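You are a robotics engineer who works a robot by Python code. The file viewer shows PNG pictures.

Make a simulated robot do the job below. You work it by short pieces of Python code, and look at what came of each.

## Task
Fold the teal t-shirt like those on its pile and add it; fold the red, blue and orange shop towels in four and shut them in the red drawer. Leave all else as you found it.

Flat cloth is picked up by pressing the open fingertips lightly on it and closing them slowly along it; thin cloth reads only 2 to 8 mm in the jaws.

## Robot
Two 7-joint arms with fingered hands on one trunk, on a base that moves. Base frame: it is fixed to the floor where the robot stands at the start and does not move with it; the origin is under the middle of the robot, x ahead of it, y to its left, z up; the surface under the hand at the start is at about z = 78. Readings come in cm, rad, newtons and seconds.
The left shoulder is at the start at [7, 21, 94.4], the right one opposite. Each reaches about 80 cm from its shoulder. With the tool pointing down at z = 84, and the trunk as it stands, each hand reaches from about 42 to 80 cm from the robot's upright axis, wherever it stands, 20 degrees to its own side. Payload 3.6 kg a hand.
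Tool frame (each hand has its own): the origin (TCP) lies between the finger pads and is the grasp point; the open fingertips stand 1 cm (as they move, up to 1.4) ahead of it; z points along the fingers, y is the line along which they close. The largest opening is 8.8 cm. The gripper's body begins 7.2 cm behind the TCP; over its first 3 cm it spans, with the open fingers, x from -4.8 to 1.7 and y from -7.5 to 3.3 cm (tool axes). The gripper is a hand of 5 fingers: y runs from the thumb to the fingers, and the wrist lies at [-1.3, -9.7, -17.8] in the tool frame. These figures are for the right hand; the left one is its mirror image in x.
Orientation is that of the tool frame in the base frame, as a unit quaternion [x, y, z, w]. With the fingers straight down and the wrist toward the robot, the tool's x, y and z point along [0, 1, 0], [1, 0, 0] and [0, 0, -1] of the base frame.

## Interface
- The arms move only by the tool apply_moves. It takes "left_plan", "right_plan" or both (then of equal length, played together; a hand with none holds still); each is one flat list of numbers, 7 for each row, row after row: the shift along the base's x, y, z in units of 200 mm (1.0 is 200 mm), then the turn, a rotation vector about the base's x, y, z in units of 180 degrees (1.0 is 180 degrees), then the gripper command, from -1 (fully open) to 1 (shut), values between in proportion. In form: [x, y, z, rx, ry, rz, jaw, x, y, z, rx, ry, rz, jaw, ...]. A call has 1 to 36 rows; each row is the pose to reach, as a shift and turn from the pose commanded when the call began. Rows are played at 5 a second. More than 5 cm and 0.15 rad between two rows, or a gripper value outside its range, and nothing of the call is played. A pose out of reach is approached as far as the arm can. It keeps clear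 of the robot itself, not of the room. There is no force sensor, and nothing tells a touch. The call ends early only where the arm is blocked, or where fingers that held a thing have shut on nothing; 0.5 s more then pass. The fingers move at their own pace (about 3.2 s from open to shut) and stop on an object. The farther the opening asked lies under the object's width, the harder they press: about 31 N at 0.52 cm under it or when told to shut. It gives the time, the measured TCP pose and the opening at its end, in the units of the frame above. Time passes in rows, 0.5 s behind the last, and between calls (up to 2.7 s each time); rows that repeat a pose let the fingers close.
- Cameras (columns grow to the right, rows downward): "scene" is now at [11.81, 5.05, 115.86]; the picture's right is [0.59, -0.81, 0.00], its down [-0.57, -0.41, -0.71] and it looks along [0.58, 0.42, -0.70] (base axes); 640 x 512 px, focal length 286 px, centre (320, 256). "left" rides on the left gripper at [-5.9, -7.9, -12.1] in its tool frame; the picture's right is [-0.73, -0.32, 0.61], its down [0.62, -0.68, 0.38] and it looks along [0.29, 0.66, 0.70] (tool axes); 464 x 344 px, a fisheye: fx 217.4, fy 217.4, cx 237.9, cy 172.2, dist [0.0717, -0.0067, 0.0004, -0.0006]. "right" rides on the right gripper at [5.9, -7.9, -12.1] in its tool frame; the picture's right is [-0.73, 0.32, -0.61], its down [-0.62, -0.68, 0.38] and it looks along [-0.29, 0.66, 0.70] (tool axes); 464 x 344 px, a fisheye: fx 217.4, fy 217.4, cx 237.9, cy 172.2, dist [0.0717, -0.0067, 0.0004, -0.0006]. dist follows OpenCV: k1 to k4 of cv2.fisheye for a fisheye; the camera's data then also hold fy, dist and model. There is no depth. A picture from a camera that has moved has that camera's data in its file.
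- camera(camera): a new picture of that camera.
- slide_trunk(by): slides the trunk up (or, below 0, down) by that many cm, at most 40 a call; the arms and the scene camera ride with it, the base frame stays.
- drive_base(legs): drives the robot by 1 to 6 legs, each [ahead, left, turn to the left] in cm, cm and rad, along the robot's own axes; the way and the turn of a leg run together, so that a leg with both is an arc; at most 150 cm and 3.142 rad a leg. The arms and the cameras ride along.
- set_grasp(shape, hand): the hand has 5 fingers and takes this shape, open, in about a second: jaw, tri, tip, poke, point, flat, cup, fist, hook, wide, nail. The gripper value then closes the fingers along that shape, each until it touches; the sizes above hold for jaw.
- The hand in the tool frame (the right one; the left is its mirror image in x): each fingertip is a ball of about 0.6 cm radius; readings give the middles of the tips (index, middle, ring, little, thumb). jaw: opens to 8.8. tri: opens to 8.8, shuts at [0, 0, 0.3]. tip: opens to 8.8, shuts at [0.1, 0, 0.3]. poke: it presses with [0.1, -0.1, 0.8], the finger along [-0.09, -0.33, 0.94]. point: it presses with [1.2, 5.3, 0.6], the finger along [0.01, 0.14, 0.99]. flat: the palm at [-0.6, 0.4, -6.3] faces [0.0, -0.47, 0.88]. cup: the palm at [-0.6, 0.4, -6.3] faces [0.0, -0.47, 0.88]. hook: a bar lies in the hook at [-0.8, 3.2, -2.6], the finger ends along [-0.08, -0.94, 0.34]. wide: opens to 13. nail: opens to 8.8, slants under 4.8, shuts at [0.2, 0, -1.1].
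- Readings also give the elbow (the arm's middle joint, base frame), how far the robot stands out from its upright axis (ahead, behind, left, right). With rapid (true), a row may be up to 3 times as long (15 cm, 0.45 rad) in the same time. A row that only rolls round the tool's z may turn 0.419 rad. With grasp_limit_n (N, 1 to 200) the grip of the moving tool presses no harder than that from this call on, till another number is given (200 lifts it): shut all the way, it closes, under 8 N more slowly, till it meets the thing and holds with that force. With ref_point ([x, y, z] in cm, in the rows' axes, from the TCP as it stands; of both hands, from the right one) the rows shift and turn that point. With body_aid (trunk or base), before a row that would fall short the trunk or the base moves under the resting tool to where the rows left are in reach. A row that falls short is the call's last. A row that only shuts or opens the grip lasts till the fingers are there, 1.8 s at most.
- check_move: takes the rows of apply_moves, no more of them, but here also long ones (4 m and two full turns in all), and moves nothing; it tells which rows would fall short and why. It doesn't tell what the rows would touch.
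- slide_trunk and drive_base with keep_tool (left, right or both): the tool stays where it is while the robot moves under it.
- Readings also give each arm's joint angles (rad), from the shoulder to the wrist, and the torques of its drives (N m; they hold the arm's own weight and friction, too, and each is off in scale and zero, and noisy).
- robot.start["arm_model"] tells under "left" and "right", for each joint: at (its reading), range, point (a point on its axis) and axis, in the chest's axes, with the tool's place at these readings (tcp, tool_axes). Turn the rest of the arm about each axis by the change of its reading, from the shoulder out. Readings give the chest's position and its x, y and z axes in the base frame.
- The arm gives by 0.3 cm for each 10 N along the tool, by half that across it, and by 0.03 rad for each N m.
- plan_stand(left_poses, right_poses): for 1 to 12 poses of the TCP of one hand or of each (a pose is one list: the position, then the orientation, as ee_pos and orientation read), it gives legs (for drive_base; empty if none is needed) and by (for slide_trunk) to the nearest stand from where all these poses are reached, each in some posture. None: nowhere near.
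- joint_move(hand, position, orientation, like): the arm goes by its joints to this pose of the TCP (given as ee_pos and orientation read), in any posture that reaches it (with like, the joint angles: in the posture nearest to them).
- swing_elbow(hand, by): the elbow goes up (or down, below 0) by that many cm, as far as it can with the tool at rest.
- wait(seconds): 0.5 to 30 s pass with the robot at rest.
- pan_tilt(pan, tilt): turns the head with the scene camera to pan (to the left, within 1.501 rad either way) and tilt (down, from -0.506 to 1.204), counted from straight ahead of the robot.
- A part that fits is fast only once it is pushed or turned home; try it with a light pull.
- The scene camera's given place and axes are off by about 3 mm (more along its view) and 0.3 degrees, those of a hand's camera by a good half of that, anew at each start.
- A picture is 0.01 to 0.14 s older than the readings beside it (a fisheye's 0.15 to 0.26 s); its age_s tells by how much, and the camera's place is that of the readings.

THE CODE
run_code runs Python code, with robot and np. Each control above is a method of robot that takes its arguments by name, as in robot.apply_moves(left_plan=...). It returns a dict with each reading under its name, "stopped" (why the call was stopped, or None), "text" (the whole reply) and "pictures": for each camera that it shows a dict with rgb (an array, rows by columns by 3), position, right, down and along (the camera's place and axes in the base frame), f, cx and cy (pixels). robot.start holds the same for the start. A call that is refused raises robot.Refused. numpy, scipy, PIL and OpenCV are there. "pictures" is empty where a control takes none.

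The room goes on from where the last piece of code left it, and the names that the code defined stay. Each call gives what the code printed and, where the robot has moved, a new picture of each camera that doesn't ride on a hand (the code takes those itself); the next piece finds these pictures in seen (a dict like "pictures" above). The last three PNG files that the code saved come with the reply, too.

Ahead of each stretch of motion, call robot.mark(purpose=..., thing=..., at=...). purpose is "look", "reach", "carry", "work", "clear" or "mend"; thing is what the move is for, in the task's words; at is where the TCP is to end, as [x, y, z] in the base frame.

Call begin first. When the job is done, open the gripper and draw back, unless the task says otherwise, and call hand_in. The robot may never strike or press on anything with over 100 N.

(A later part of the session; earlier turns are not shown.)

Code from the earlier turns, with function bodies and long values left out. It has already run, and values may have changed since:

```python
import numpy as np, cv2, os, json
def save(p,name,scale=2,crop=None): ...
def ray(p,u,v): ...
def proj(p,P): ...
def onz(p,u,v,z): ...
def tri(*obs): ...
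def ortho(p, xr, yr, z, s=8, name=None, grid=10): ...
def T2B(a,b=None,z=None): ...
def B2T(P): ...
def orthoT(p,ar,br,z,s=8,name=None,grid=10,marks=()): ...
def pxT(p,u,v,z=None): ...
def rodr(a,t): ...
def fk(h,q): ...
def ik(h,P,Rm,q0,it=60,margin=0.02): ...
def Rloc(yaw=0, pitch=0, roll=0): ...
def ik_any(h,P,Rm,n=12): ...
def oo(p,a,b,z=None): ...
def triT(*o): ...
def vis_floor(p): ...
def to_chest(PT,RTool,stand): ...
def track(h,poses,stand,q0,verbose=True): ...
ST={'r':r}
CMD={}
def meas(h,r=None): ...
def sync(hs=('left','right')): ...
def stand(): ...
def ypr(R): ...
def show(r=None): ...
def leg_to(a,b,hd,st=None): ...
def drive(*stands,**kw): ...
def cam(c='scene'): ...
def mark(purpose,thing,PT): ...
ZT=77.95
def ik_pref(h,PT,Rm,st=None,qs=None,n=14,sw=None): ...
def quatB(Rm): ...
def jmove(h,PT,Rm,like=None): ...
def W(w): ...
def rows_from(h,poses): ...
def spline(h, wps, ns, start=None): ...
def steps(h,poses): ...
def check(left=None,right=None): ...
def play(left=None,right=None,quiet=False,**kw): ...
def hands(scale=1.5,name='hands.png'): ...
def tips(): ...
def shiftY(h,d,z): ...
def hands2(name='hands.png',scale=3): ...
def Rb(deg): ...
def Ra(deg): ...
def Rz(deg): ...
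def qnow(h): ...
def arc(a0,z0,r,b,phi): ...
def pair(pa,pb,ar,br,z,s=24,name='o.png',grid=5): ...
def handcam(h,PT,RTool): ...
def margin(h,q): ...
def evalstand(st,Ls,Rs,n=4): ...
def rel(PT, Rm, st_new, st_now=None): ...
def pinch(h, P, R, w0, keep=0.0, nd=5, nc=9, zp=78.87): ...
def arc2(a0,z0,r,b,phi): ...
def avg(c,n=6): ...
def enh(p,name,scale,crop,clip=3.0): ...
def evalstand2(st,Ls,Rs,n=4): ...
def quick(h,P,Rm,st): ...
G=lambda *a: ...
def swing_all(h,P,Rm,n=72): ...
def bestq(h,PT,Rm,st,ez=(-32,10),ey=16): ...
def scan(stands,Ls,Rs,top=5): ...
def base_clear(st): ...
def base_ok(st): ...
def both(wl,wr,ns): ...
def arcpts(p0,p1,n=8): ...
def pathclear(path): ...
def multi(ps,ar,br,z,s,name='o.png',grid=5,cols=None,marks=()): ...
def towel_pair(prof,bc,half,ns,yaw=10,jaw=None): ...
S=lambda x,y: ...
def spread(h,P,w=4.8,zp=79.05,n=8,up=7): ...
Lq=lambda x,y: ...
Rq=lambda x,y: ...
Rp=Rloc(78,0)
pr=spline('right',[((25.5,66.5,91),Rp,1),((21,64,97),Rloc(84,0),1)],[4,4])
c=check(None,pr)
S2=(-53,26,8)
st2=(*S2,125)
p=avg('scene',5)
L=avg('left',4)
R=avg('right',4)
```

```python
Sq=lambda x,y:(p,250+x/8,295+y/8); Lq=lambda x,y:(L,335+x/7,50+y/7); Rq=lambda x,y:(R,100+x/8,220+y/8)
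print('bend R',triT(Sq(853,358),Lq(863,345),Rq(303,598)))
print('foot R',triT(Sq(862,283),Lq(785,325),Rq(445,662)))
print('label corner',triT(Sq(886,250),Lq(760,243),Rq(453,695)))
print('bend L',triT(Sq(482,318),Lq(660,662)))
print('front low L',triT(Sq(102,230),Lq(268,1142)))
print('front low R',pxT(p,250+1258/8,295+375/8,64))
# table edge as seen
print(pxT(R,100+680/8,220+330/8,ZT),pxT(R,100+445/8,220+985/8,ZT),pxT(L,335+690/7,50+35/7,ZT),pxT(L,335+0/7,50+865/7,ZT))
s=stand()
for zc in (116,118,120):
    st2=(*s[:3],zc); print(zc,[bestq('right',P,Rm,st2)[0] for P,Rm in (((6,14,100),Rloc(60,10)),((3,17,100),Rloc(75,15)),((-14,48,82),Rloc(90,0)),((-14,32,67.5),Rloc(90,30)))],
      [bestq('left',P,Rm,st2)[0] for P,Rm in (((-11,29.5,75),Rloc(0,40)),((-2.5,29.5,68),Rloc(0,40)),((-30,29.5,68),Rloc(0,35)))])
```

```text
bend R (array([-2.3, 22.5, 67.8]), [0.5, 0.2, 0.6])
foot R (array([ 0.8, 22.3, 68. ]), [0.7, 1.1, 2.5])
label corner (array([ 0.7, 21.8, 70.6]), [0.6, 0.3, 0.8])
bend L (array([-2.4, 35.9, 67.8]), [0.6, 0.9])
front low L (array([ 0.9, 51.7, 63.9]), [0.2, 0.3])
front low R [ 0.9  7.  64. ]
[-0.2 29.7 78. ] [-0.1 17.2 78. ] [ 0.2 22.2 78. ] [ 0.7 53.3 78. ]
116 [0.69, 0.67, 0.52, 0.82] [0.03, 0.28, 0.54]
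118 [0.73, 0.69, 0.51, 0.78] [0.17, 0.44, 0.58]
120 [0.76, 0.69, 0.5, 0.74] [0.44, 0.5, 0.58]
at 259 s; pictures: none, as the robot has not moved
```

```python
pl,pr=both([((-12,45,86),Rloc(-5,34),W(4.0)),((-9,28.3,80),Rloc(0,42),W(3.4))],[((1,20,103),Rloc(72,7),None),((4,15,105),Rloc(65,10),None)],[6,7])
c=check(pl,pr)
if 'every row is in reach' in c['text']:
    mark('reach','red drawer',(-9,28.3,75))
    play(pl,pr)
    ST['r']=robot.slide_trunk(by=-5); sync(); show()
    p=avg('scene',4); L=avg('left',3); enh(p,'s.png',5,(220,220,460,380)); save(L,'l.png',3)
```

```text
every row is in reach
left fingertips at the last pose, as now bent (base frame): [[40.1, 43.6, 81.6], [39.8, 44.9, 81.6], [39.3, 46.3, 81.9], [38.5, 47.4, 82.7], [35.8, 43.1, 77.8]]
right fingertips at the last pose, as now bent (base frame): [[53.1, 34.5, 104.9], [54.5, 34.1, 105.0], [55.7, 33.4, 105.1], [56.9, 33.2, 106.1], [53.1, 33.2, 105.0]]
t 263.7 stopped None stand [-52.6  26.2   7.9 124.9]
  left [-8.95 28.39 80.02] [ 0.2 42.  -0.1] w 3.42 q [-0.07  0.12 -0.89  1.55 -1.44 -0.75  1.59] elb [-49.  49.  94.]
  right [  4.06  15.04 104.93] [64.9 10.1 -0.1] w 0.74 q [ 0.86  0.91 -0.74  1.77  1.5  -1.1  -0.4 ] elb [-23. -14. 113.]
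t 265.4 stopped None stand [-52.6  26.2   7.9 119.9]
  left [-8.95 28.38 75.02] [ 0.1 42.   0.1] w 3.42 q [-0.07  0.12 -0.89  1.55 -1.44 -0.75  1.59] elb [-49.  49.  89.]
  right [  4.01  15.02 100.04] [64.9 10.1 -0.1] w 0.74 q [ 0.87  0.92 -0.74  1.77  1.5  -1.1  -0.4 ] elb [-23. -14. 108.]
at 265 s; pictures: scene, s.png, l.png
```

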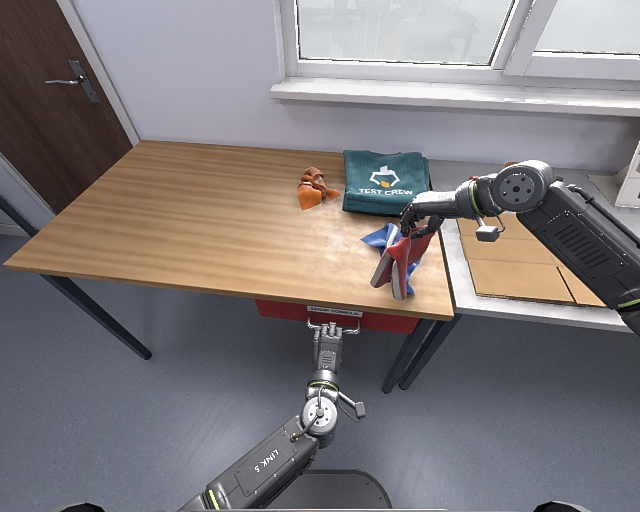

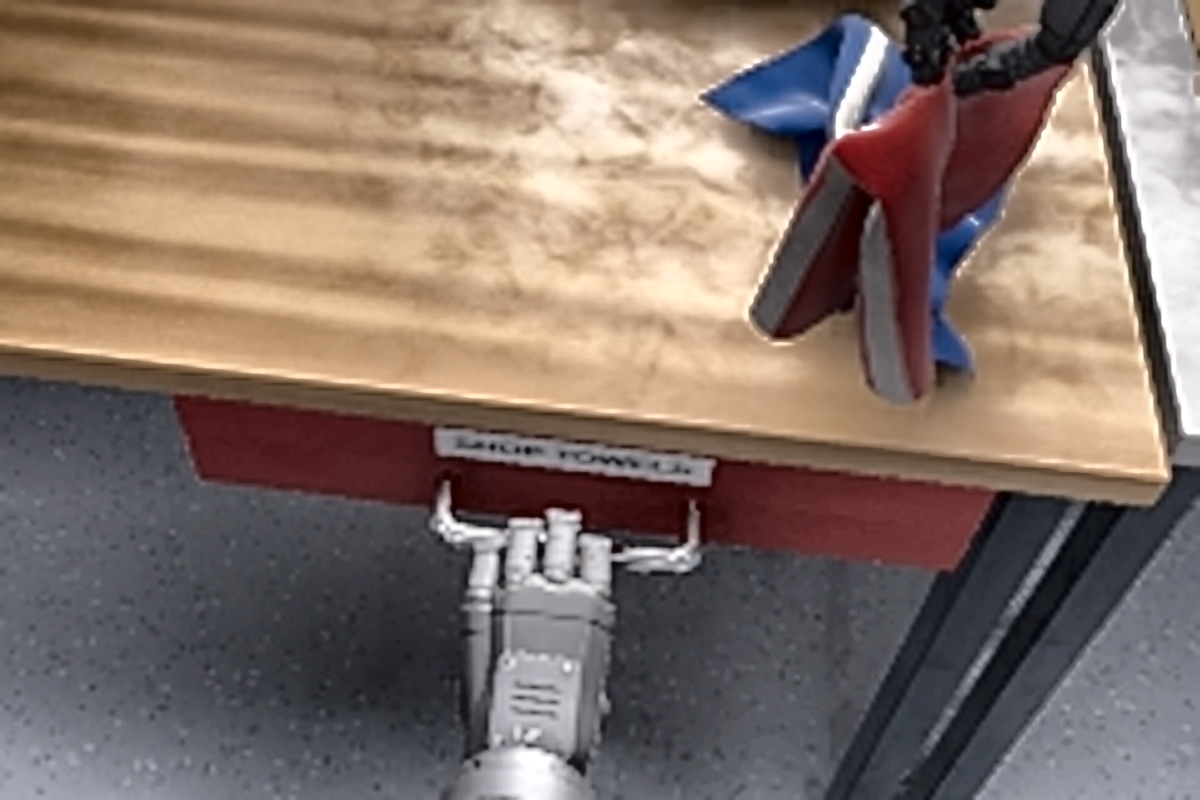

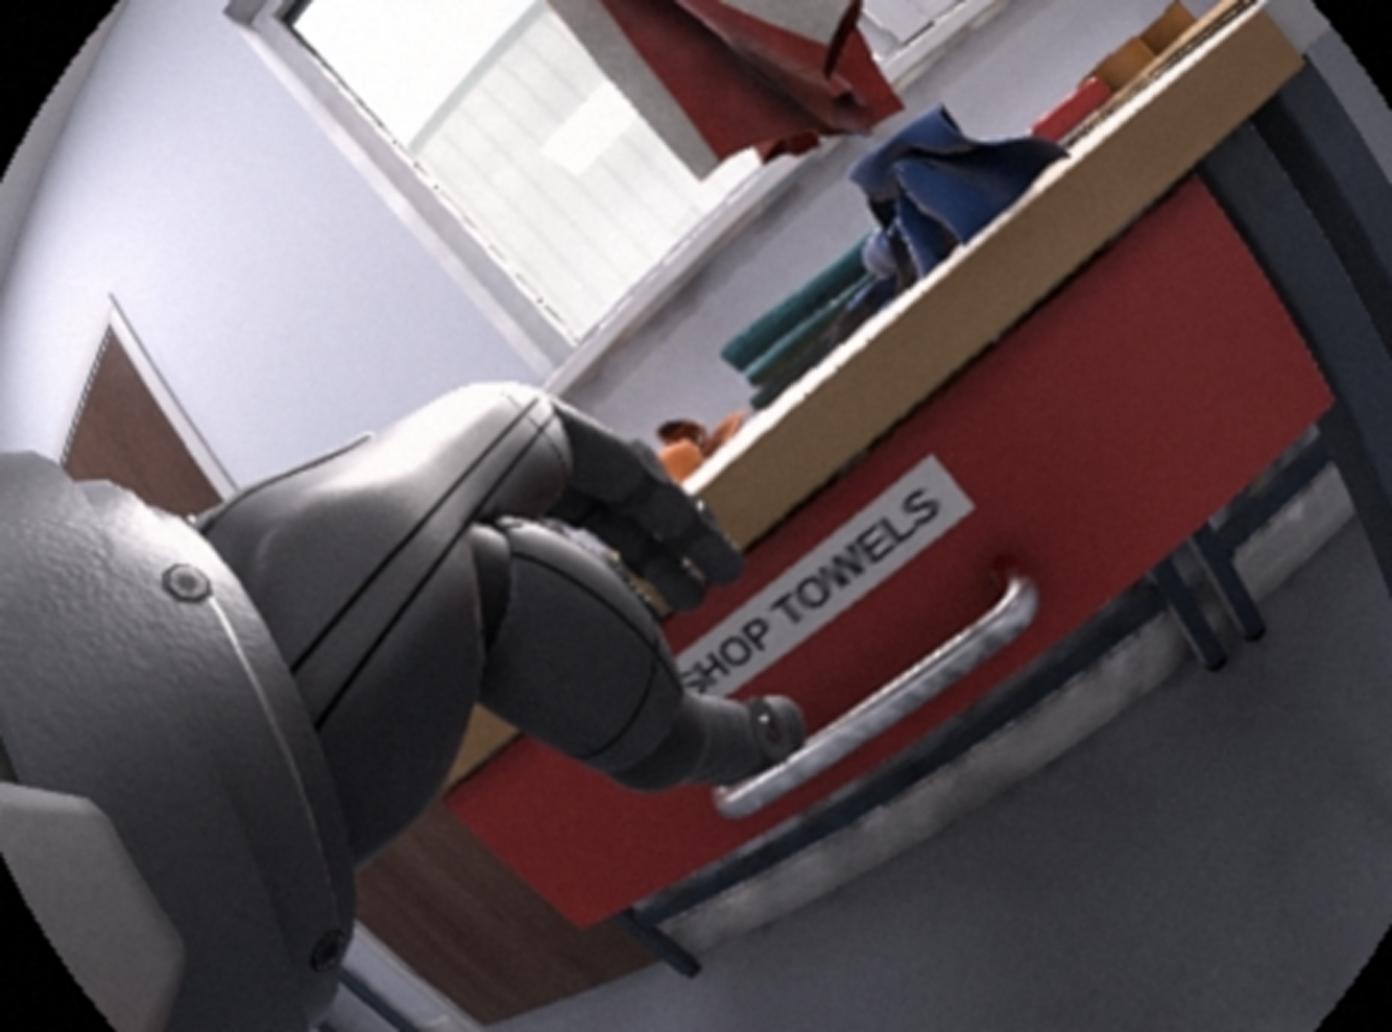

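```python
b1=triT((p,220+688/5,220+558/5),(L,1020/3,600/3)); b2=triT((p,220+445/5,220+528/5),(L,730/3,805/3)); print(b1,b2)
Rh=Rloc(0,42); bar=np.array([-2.5,28.3,67.8]); Pg=bar+Rh[:,2]*0.5
pl=spline('left',[(bar-Rh[:,2]*3,Rh,None),(Pg,None,None),(None,None,1),(None,None,1)],[4,4,3,2])
pull=spline('left',[(Pg+[-2,0,0],None,1),(Pg+[-20,0,0],None,1),(Pg+[-24,0,0],None,1)],[3,9,3],start=pl[-1])
c=check(pl+pull)
if 'every row is in reach' in c['text'] and abs(b1[0][2]-67.8)<0.6 and abs(b1[0][0]+2.4)<0.6:
    mark('reach','red drawer',Pg)
    r=play(pl,grasp_limit_n=30); tips()
    if not r['stopped'] and r['left_grip_width']>0.7:
        mark('work','red drawer',pull[-1][0])
        play(pull); tips()
    p=avg('scene',4); L=avg('left',3); enh(p,'s.png',5,(200,240,460,460)); hands()
```

```text
(array([-2.5, 22.6, 68.3]), [0.5, 1.2]) (array([-2.5, 36.1, 68. ]), [0.4, 0.8])
every row is in reach
left fingertips at the last pose, as now bent (base frame): [[22.9, 39.6, 68.6], [22.6, 41.0, 68.7], [22.2, 42.3, 69.0], [21.4, 43.5, 69.9], [19.4, 39.3, 65.6]]
t 270.2 stopped None stand [-52.6  26.2   7.9 119.9]
  left [-2.09 28.36 67.06] [-1.  41.9  0.9] w 0.19 q [ 0.22 -0.03 -0.98  0.91 -1.66 -0.75  2.09] elb [-40.  46.  90.]
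  right [ 4.1  15.03 99.97] [64.9 10.   0. ] w 0.74 q [ 0.87  0.92 -0.74  1.78  1.5  -1.1  -0.4 ] elb [-23. -14. 108.]
   left [[-0.48, 0.46, 0.12], [1.05, 0.04, 0.09], [2.32, 0.44, -0.05], [3.56, 1.0, -1.0], [-0.04, -0.32, -0.01]] [8.71, -5.62, 0.45, 6.97, -0.8, -1.31, 0.4]
   right [[0.46, 1.03, 0.22], [-1.03, 0.94, 0.18], [-2.3, 0.48, 0.05], [-3.58, 0.74, -0.95], [0.21, -0.24, -0.03]] [10.68, 4.42, 4.48, 1.77, 0.19, 0.43, -0.15]
at 270 s; pictures: scene, s.png, hands.png
```

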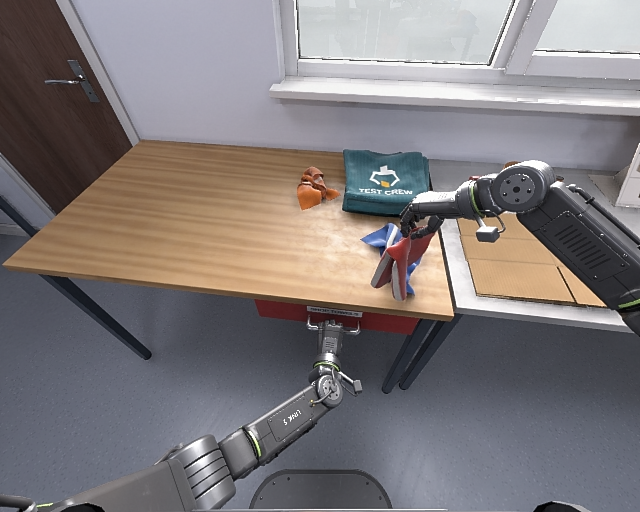

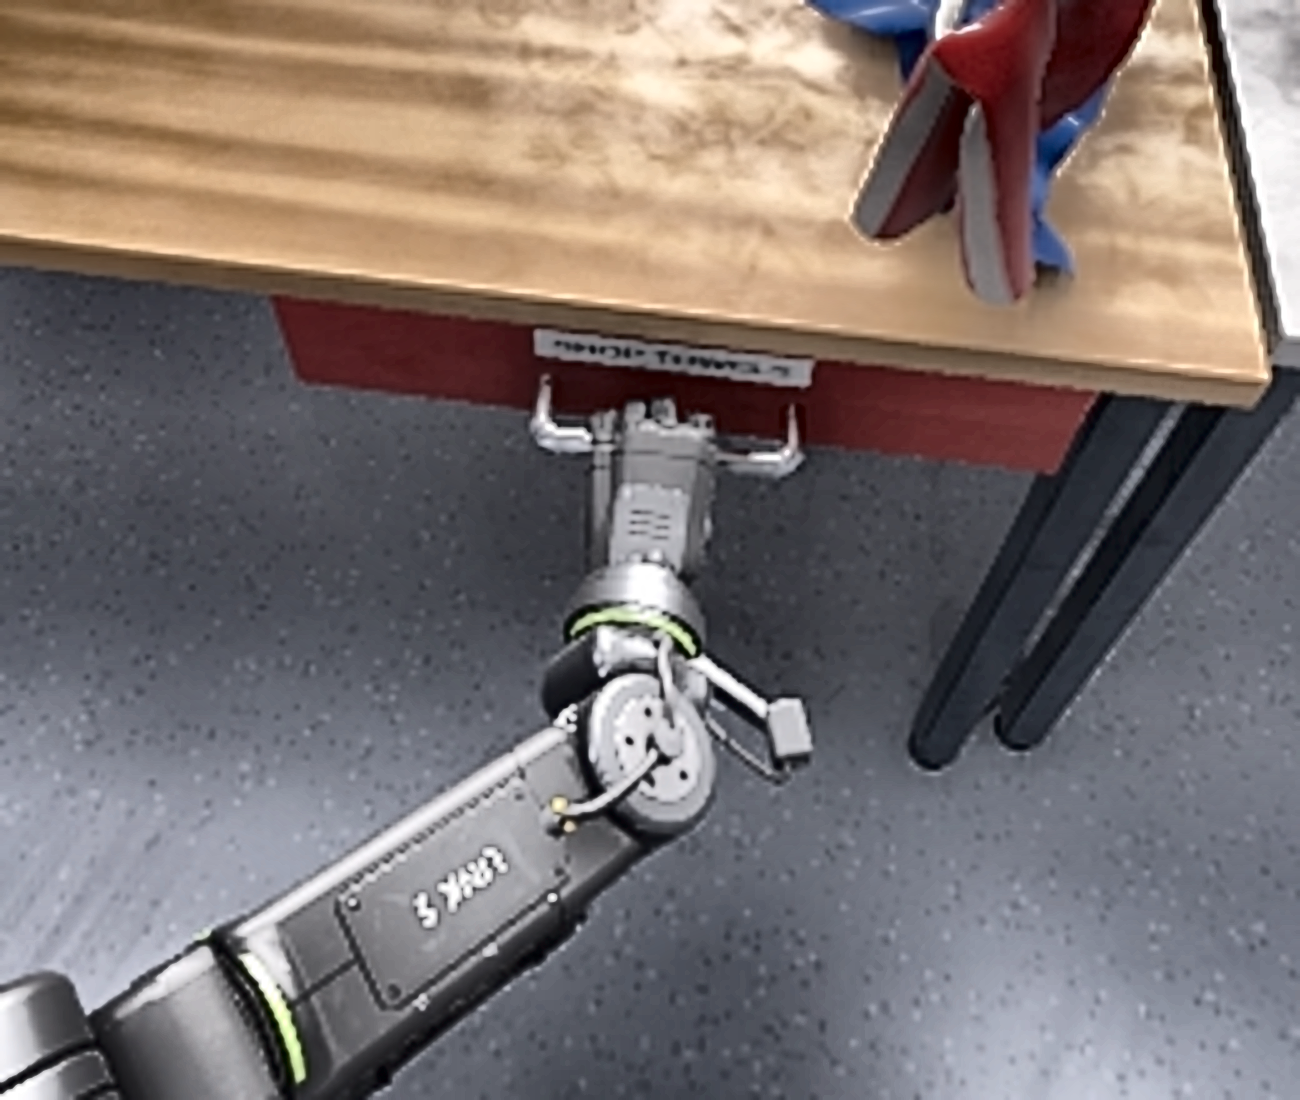

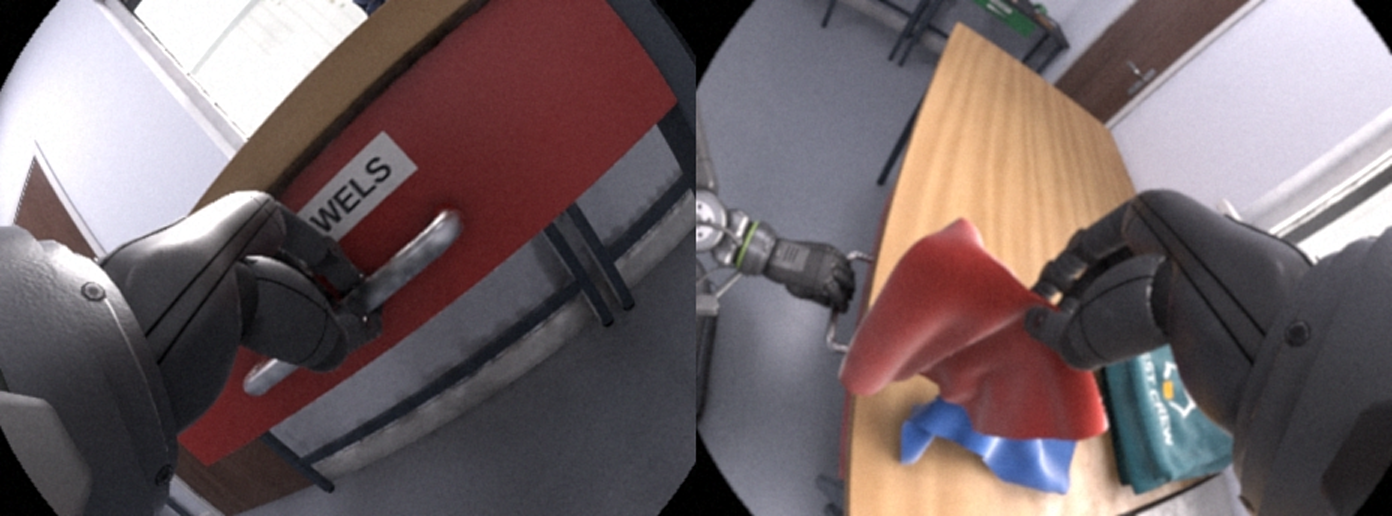

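```python
Pg2=Pg+[0,0,-0.2]
pull=spline('left',[(Pg2+[-2,0,0],None,1),(Pg2+[-20,0,0],None,1),(Pg2+[-24,0,0],None,1)],[3,9,3])
mark('work','red drawer',pull[-1][0])
play(pull); tips()
p=avg('scene',4); enh(p,'s.png',5,(200,240,460,460)); hands()
```

```text
t 273.8 stopped None stand [-52.6  26.2   7.9 119.9]
  left [-26.03  28.36  67.03] [-0.7 42.   0.6] w 0.11 q [-0.26  0.24 -1.16  1.39 -1.78 -1.07  2.03] elb [-56.  52.  90.]
  right [ 4.08 15.03 99.96] [64.9 10.   0. ] w 0.74 q [ 0.87  0.92 -0.74  1.77  1.5  -1.1  -0.4 ] elb [-23. -14. 108.]
   left [[-0.54, 0.32, 0.15], [0.92, -0.14, 0.02], [2.29, 0.35, -0.09], [3.56, 1.0, -1.0], [-0.04, -0.32, -0.01]] [-1.48, -2.67, -2.4, 5.6, -1.13, -0.94, 0.43]
   right [[0.46, 1.03, 0.22], [-1.03, 0.94, 0.18], [-2.3, 0.48, 0.05], [-3.58, 0.74, -0.95], [0.21, -0.24, -0.03]] [11.15, 3.39, 4.48, 1.99, 0.18, 0.43, -0.12]
at 274 s; pictures: scene, s.png, hands.png
```

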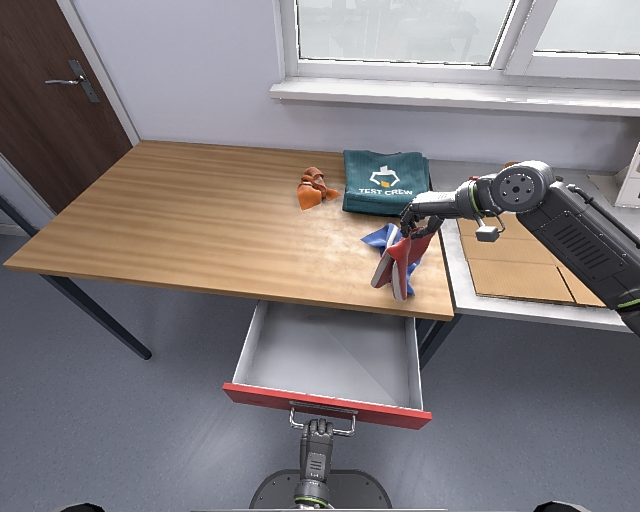

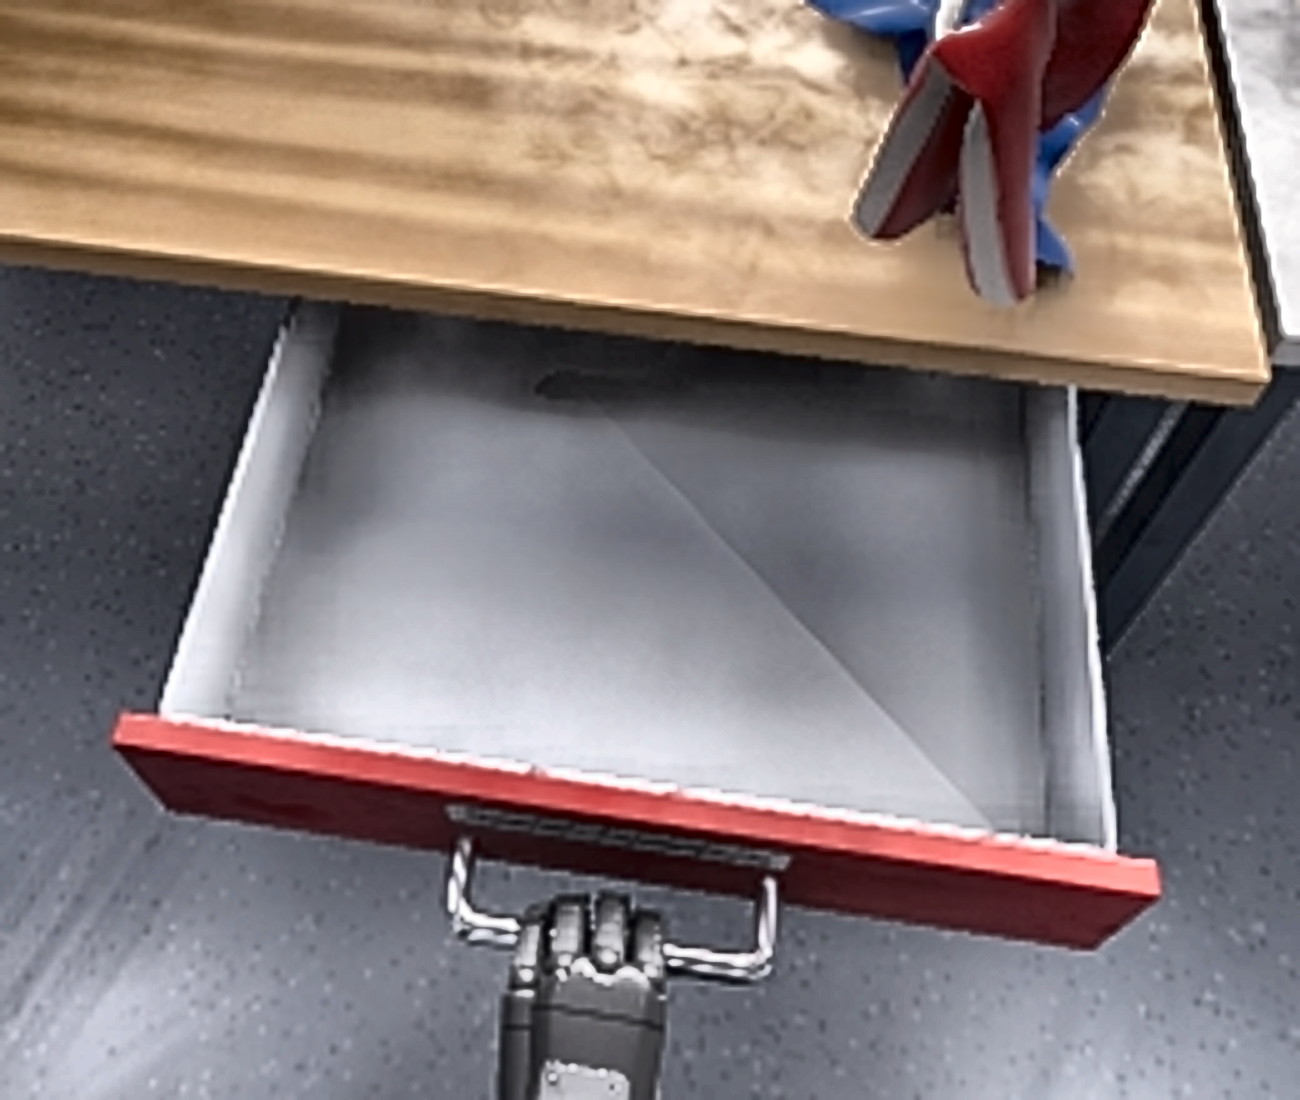

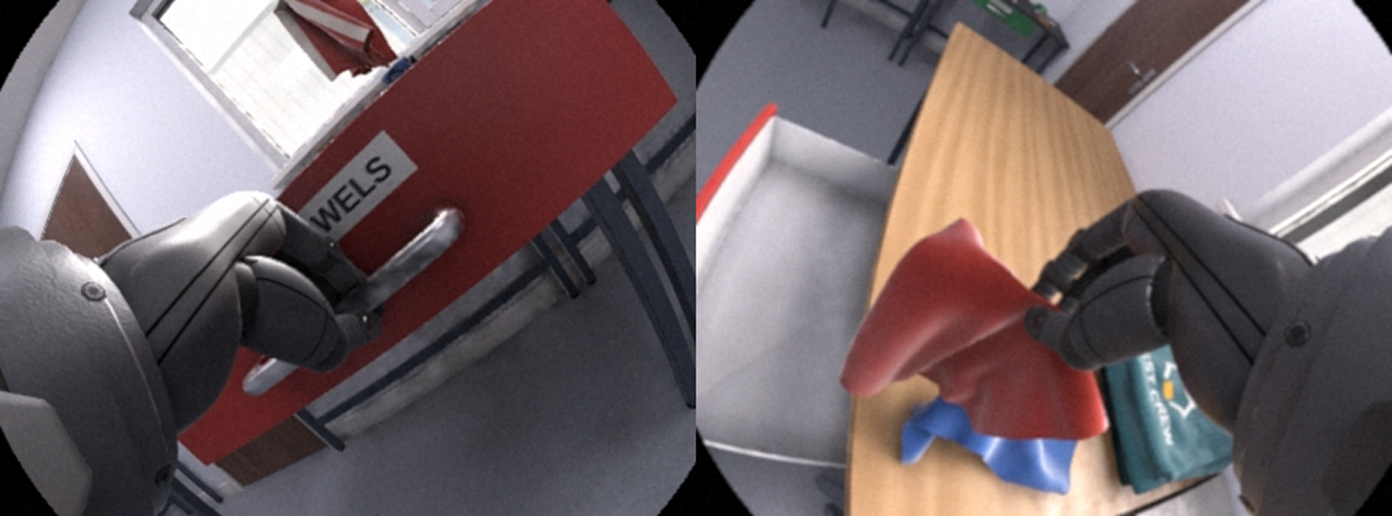

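```python
R=avg('right',4); enh(R,'r.png',5,(0,50,160,330))
Sq=lambda x,y:(p,200+x/5,240+y/5)
print('rim FL',triT(Sq(165,712),(R,78/1.5,118/1.5)))
print('front top L',triT(Sq(119,714),(R,79/1.5,103/1.5)))
print('floor FL',triT(Sq(226,722),(R,74/1.5,161/1.5)))
for z in (64.5,65,65.5): print(z,[pxT(*Sq(*q),z)[:2].round(1) for q in ((335,312),(228,718),(1025,385),(1048,836))])
for z in (73,74): print(z,[pxT(*Sq(*q),z)[:2].round(1) for q in ((297,310),(165,712),(1073,390),(1108,848))])
orthoT(p,(-30,12),(2,56),65,14,'o.png',5); orthoT(R,(-30,12),(2,56),65,14,'o2.png',5)
```

```text
rim FL (array([-21.3,  50.1,  73.7]), [0.5, 0.5])
front top L (array([-22.1,  51.5,  75.3]), [0.3, 0.3])
floor FL (array([-19.9,  48.9,  66.7]), [1.8, 1.8])
64.5 [array([ 5.4, 50.6]), array([-18.8,  49.8]), array([6. , 8.4]), array([-18.7,   8.8])]
65 [array([ 5.1, 50.4]), array([-18.9,  49.6]), array([5.7, 8.6]), array([-18.8,   8.9])]
65.5 [array([ 4.8, 50.3]), array([-19. ,  49.5]), array([5.4, 8.7]), array([-18.9,   9. ])]
73 [array([ 0.2, 50.1]), array([-21.2,  50.2]), array([1. , 8.1]), array([-21.1,   8.4])]
74 [array([-0.3, 49.8]), array([-21.5,  49.9]), array([0.4, 8.4]), array([-21.4,   8.6])]
at 274 s; pictures: r.png, o.png, o2.png
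```

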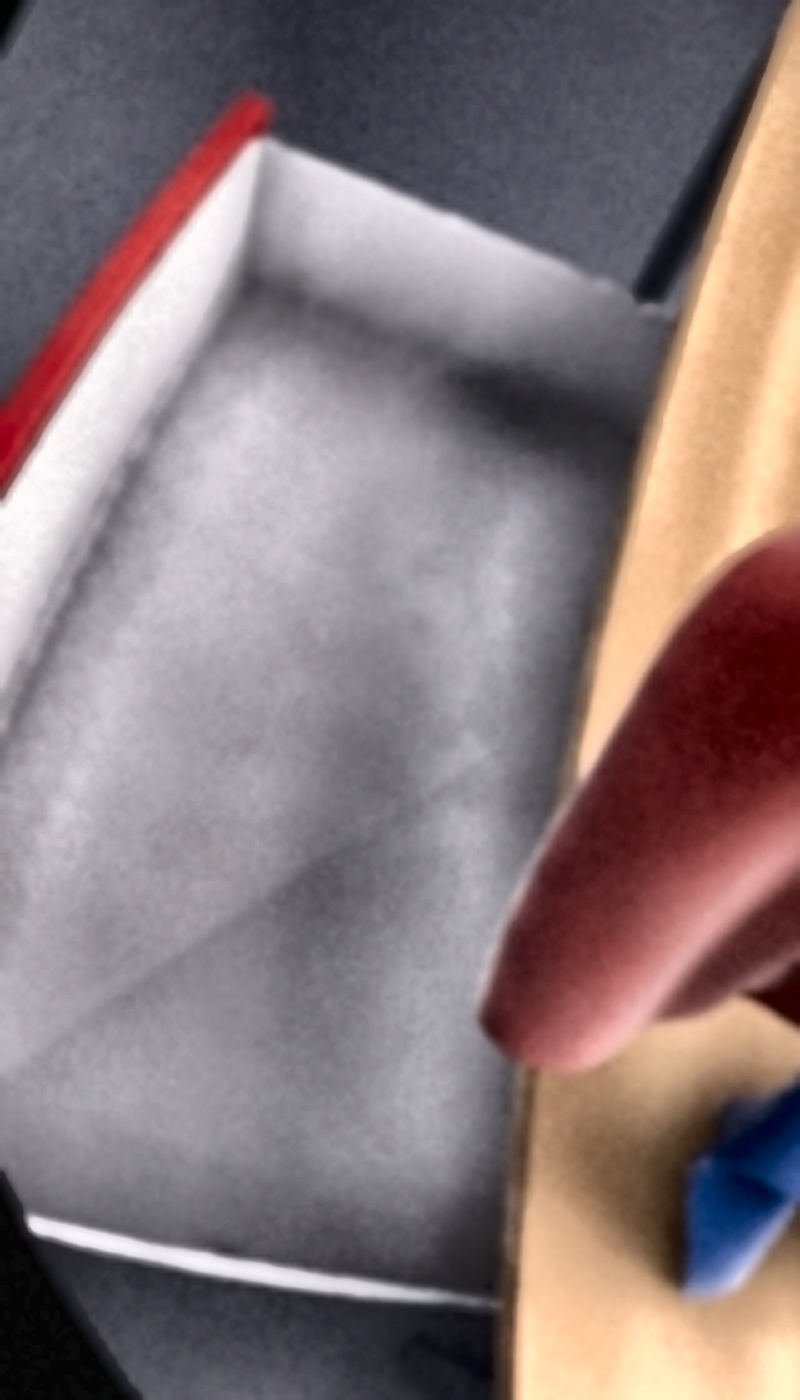

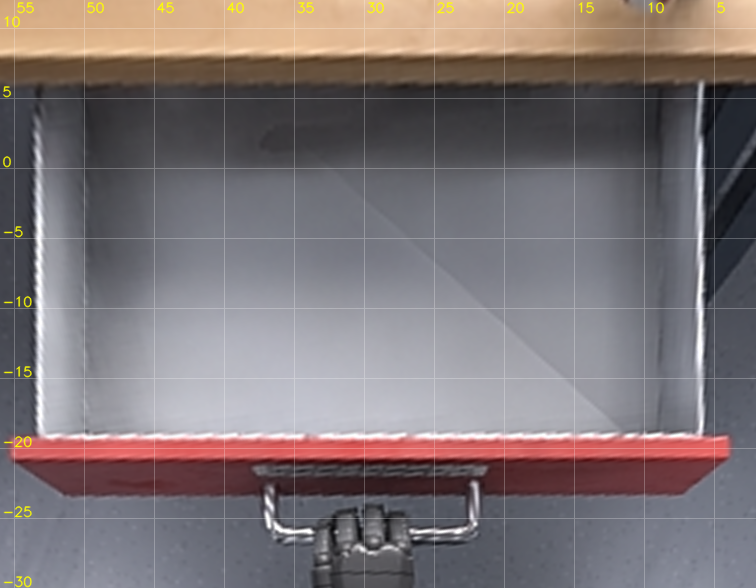

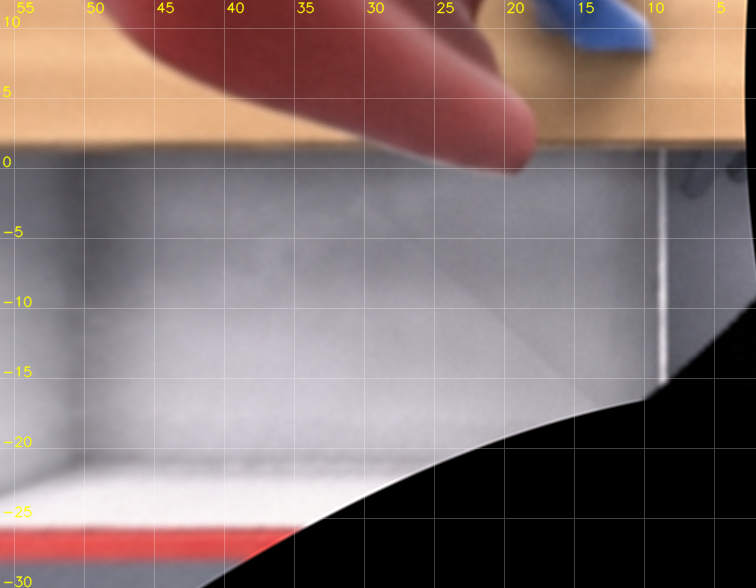

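```python
P0=CMD['left'][0]
rel_=spline('left',[(P0,None,W(3.4)),(P0-Rh[:,2]*5,None,None)],[4,3])
c=check(rel_)
mark('clear','red drawer',rel_[-1][0]); play(rel_)
pl,pr=both([((-29,45,81),Rloc(-10,32),W(4.0)),((-21,64,88),Rloc(-32,12),W(4.6)),((-20,67,89),Rloc(-35,10),None)],[((-3,21,99),Rloc(75,5),None),((-10,36,95),Rloc(88,0),None),((-10.5,44,85),Rloc(90,0),None)],[6,7,5])
c=check(pl,pr)
if 'every row is in reach' in c['text']:
    mark('carry','red towel',pr[-1][0])
    play(pl,pr)
    p=avg('scene',4); enh(p,'s.png',5,(180,240,460,460)); L,R=hands()
```

```text
every row is in reach
left fingertips at the last pose, as now bent (base frame): [[18.1, 38.5, 71.0], [17.5, 39.8, 70.8], [17.4, 41.2, 71.1], [17.0, 42.5, 72.3], [17.5, 38.8, 70.7]]
t 277.4 stopped None stand [-52.6  26.2   7.9 119.9]
  left [-29.51  28.3   70.96] [ 0.1 41.9  0.1] w 3.2 q [-0.36  0.31 -1.18  1.59 -1.79 -1.1   1.92] elb [-59.  53.  92.]
  right [ 4.04 15.03 99.97] [64.9 10.   0. ] w 0.74 q [ 0.87  0.91 -0.74  1.76  1.5  -1.1  -0.4 ] elb [-23. -14. 108.]
left hand would fall short: row 13, 14, 15, 16, 17, 18 (row 13: joint 7 at its end (1 is at the shoulder); short by 0.5 cm and 0.017 rad; another posture of the arm reaches the last pose; with body_aid the robot looks for a place from which the rows are in reach)
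left fingertips at the last pose, as now bent (base frame): [[20.4, 77.4, 89.1], [20.9, 78.7, 89.1], [21.5, 80.0, 89.4], [21.9, 81.2, 90.5], [16.3, 79.7, 88.3]]
right fingertips at the last pose, as now bent (base frame): [[32.1, 59.3, 84.7], [33.6, 59.6, 84.8], [34.9, 59.5, 85.0], [36.1, 59.9, 86.0], [32.7, 58.2, 85.0]]
at 277 s; pictures: scene
```

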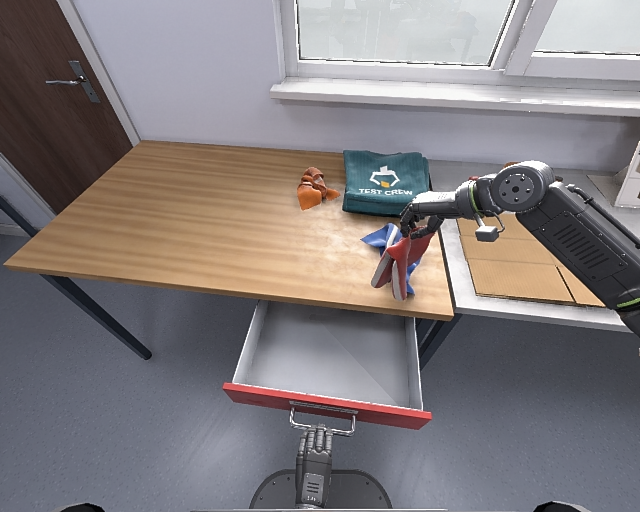

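```python
wr=[((-3,21,99),Rloc(75,5),None),((-10,36,95),Rloc(88,0),None),((-10.5,44,85),Rloc(90,0),None)]
for wl in ([((-24,42,82),Rloc(0,38),W(4.0)),((-12,60,87),Rloc(-10,25),W(4.6)),((-10,68,88),Rloc(-20,20),None)],
           [((-24,42,82),Rloc(3,38),W(4.0)),((-12,60,87),Rloc(5,20),W(4.6)),((-9,68,88),Rloc(-5,10),None)],
           [((-22,40,82),Rloc(0,38),W(4.0)),((-6,58,87),Rloc(-10,25),W(4.6)),((-3,68,88),Rloc(-30,12),None)]):
    pl,pr=both(wl,wr,[6,7,5]); c=robot.check_move(left_plan=rows_from('left',pl),right_plan=rows_from('right',pr)); print(c['text'].split('\n')[0])
```

```text
every row is in reach
every row is in reach
every row is in reach
at 277 s; pictures: scene
```

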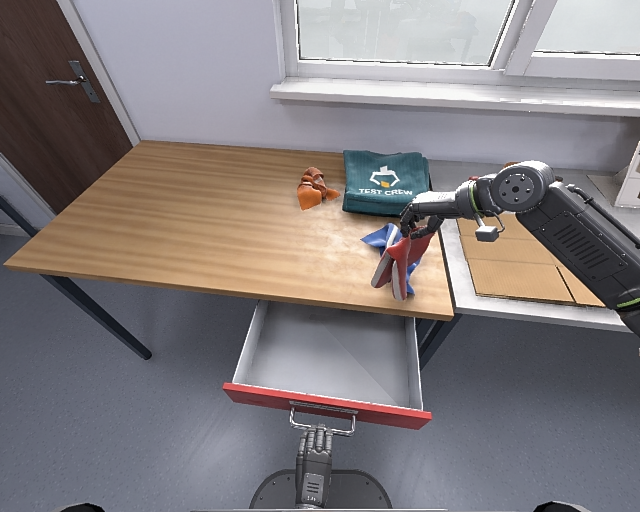

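```python
wl=[((-27.5,37,80),Rloc(0,40),W(4.0)),((-12,60,87),Rloc(-8,25),W(4.6)),((-10,68,88),Rloc(-20,20),None)]
pl,pr=both(wl,wr,[5,8,5]); c=check(pl,pr)
if 'every row is in reach' in c['text']:
    mark('carry','red towel',pr[-1][0])
    play(pl,pr)
    p=avg('scene',4); enh(p,'s.png',5,(180,240,460,460)); L,R=hands()
```

```text
every row is in reach
left fingertips at the last pose, as now bent (base frame): [[30.2, 81.2, 88.5], [30.3, 82.6, 88.5], [30.5, 84.0, 88.8], [30.4, 85.2, 89.9], [25.8, 82.2, 86.9]]
right fingertips at the last pose, as now bent (base frame): [[32.1, 59.3, 84.7], [33.6, 59.6, 84.8], [34.9, 59.5, 85.0], [36.1, 59.9, 86.0], [32.7, 58.2, 85.0]]
t 283.6 stopped None stand [-52.6  26.2   7.9 119.8]
  left [-9.94 68.03 87.91] [-20.1  20.2  -0.1] w 4.54 q [-0.26  1.22 -0.06  1.86  1.54 -0.4  -0.48] elb [-52.  76. 109.]
  right [-10.44  43.99  84.97] [89.9 -0.2  0.3] w 0.74 q [ 0.92  0.21 -1.3   1.56  1.08 -1.03 -0.23] elb [-17.   6. 102.]
at 285 s; pictures: scene, s.png, hands.png
```

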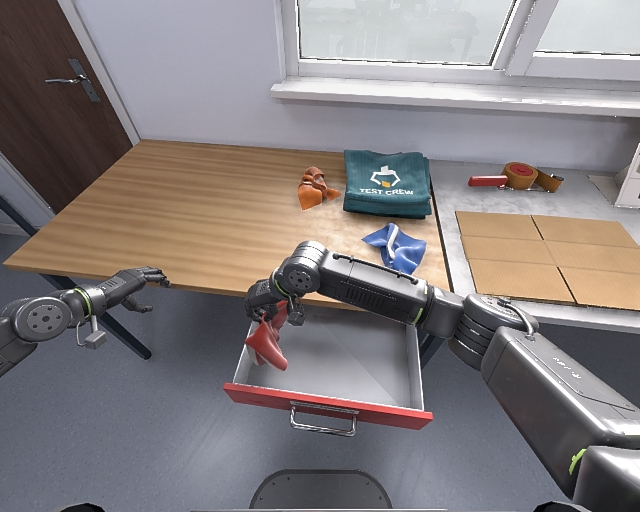

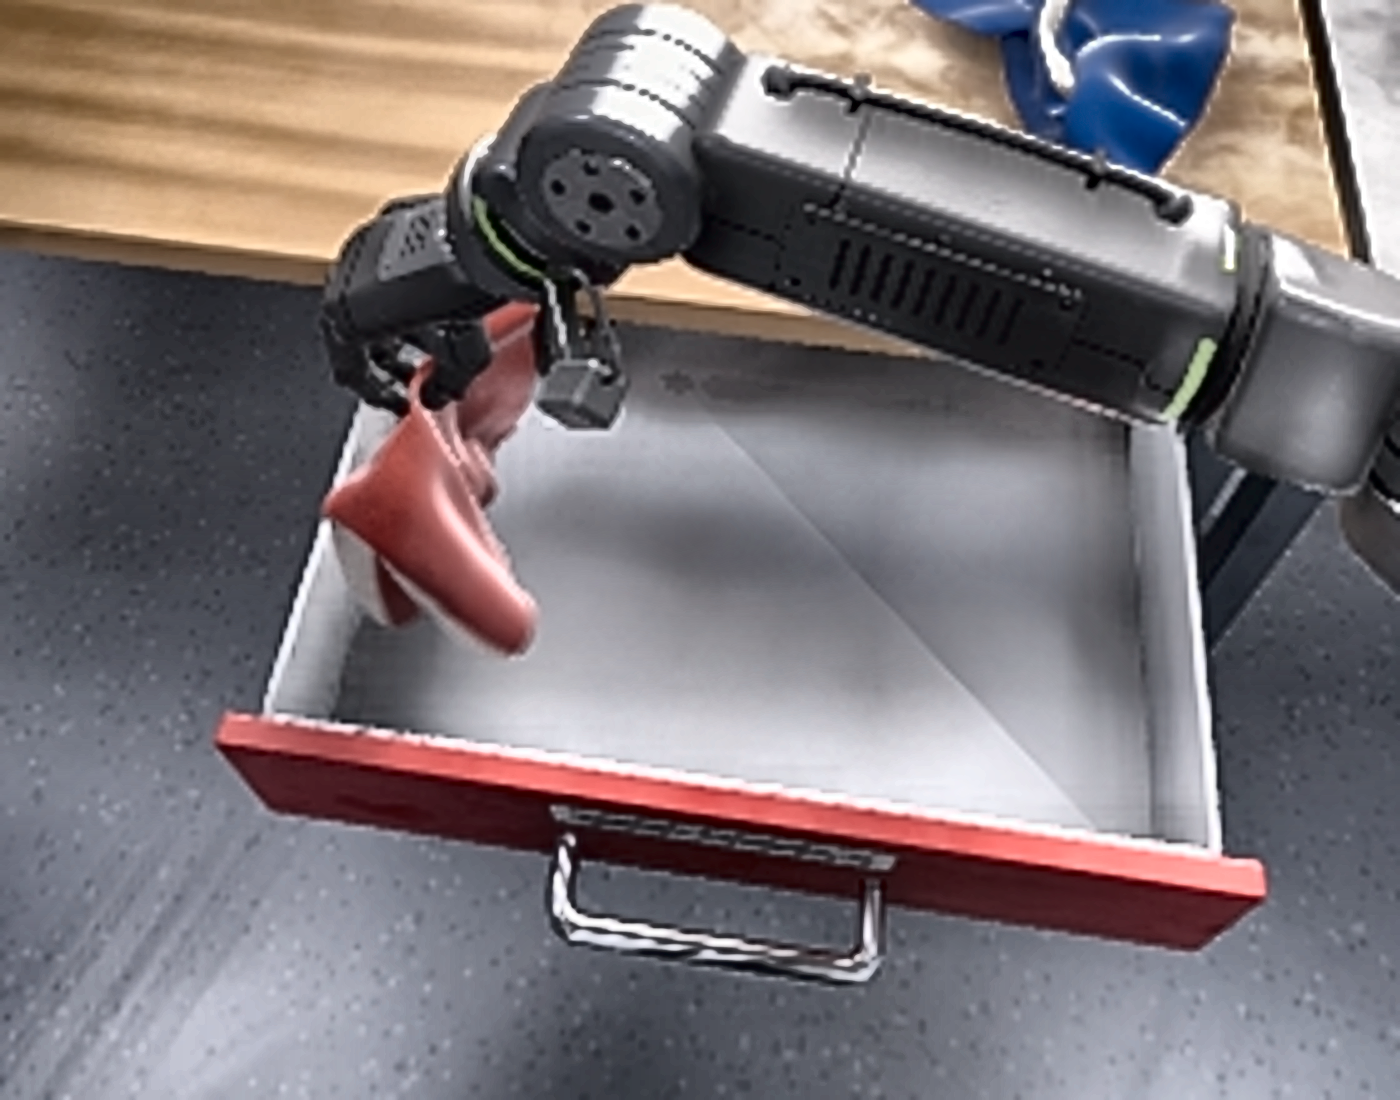

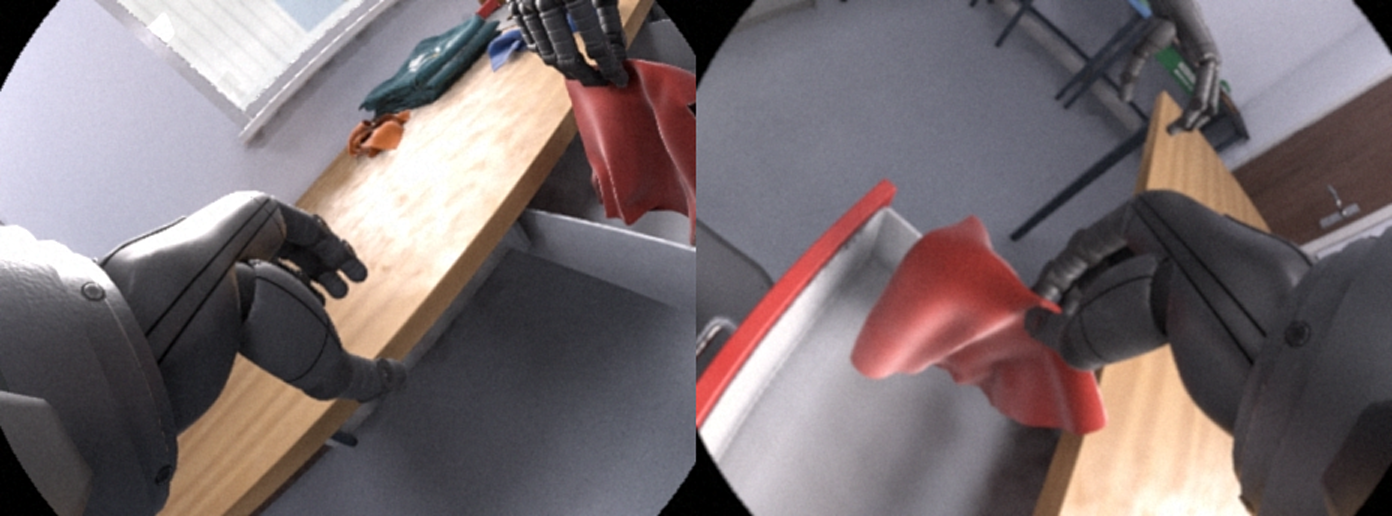

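```python
L=avg('left',4); R=avg('right',5)
Sq=lambda x,y:(p,180+x/5,240+y/5)
print('near right end',triT(Sq(520,645),(R,172/1.5,366/1.5)))
print('near top',triT(Sq(326,505),(R,278/1.5,218/1.5)))
print('far top',triT(Sq(533,305),(R,405/1.5,428/1.5)))
print(R['position'],B2T(R['position']))
save(R,'r.png',4,(0,100,280,344))
orthoT(R,(-26,2),(26,56),65,25,'o2.png',5)
```

```text
near right end (array([-15.1,  40.6,  68. ]), [0.4, 0.9])
near top (array([-15.8,  47.1,  83.8]), [0.0, 0.0])
far top (array([-7.1, 39.9, 87.1]), [0.5, 1.8])
[28.86 49.51 97.05] [-16.31796614  36.14985036  97.05      ]
at 285 s; pictures: r.png, o2.png
```

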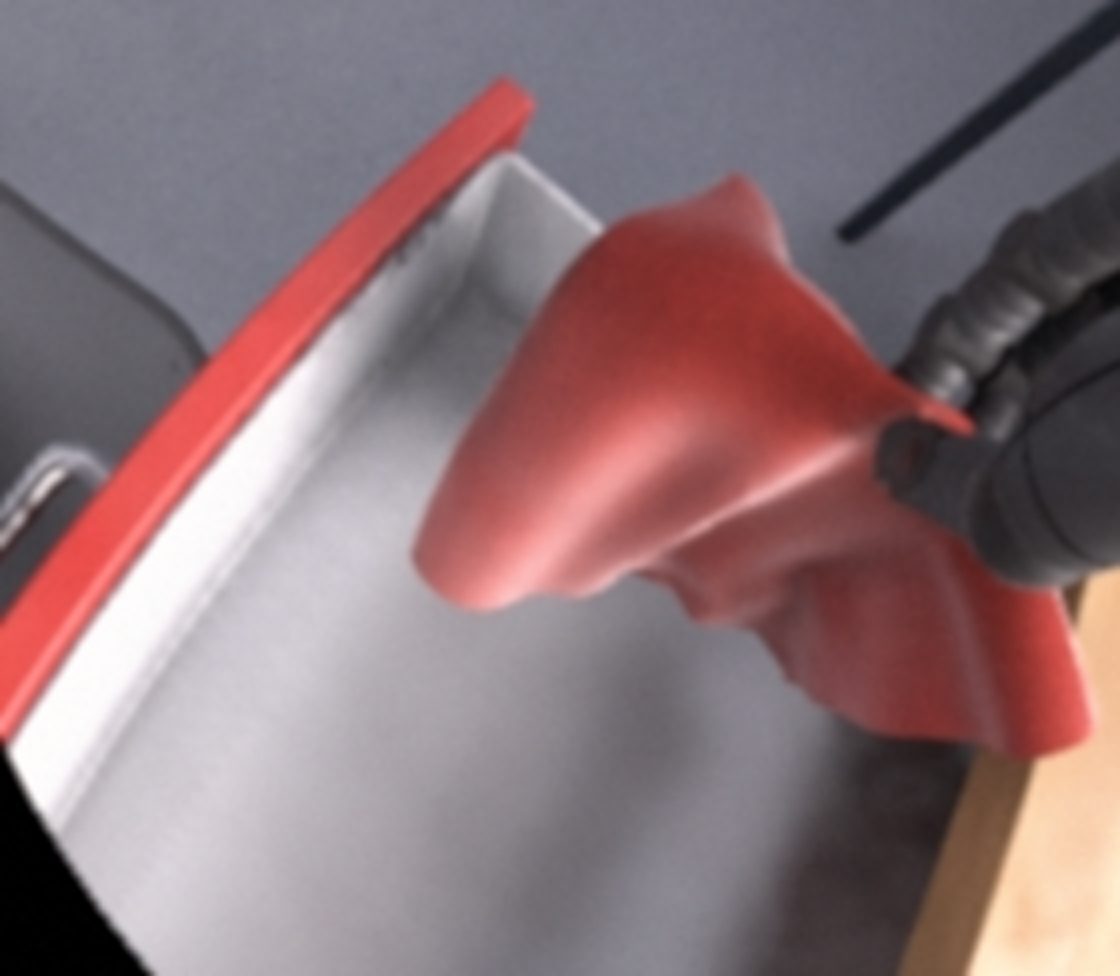

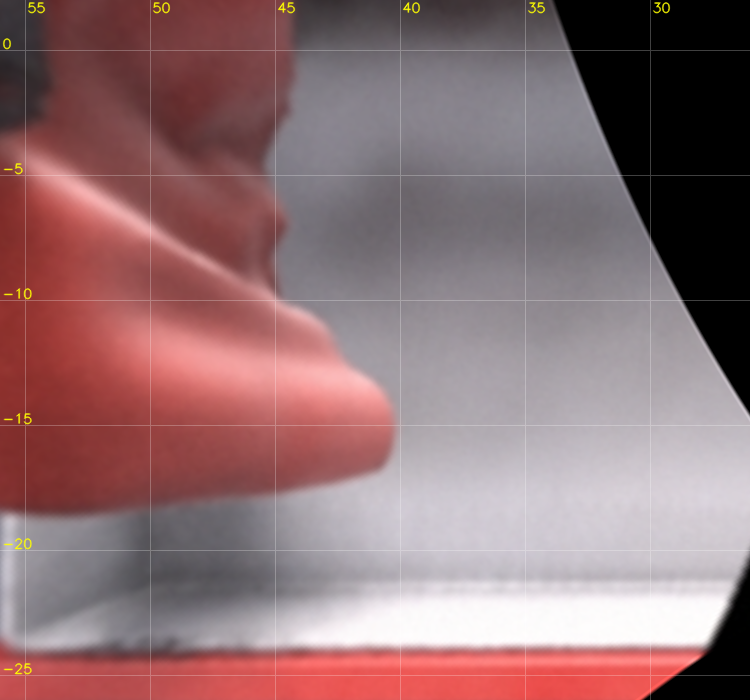

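```python
pr=spline('right',[((-10.5,43,82.3),Rloc(90,28),None),((-10.5,39,79.5),Rloc(90,34),None),((-10.5,35,75.5),Rloc(90,35),None)],[5,3,3])
c=check(None,pr)
if 'every row is in reach' in c['text']:
    mark('carry','red towel',(-10.5,31,67.5))
    play(None,pr)
    p=avg('scene',4); enh(p,'s.png',7,(210,270,390,420)); L,R=hands()
```

```text
every row is in reach
right fingertips at the last pose, as now bent (base frame): [[34.1, 50.5, 75.8], [35.6, 50.6, 75.7], [36.9, 50.6, 75.7], [38.2, 50.5, 76.7], [34.6, 49.5, 75.3]]
t 287.8 stopped None stand [-52.6  26.2   7.9 119.9]
  left [-10.01  68.03  87.98] [-20.   20.2  -0.1] w 4.54 q [-0.26  1.21 -0.06  1.86  1.54 -0.4  -0.48] elb [-52.  76. 109.]
  right [-10.49  34.94  75.47] [90.  34.9 -0. ] w 0.74 q [ 0.38  0.44 -0.92  1.39  1.95 -0.7  -1.57] elb [-29.  -3.  94.]
at 288 s; pictures: scene, s.png, hands.png
```

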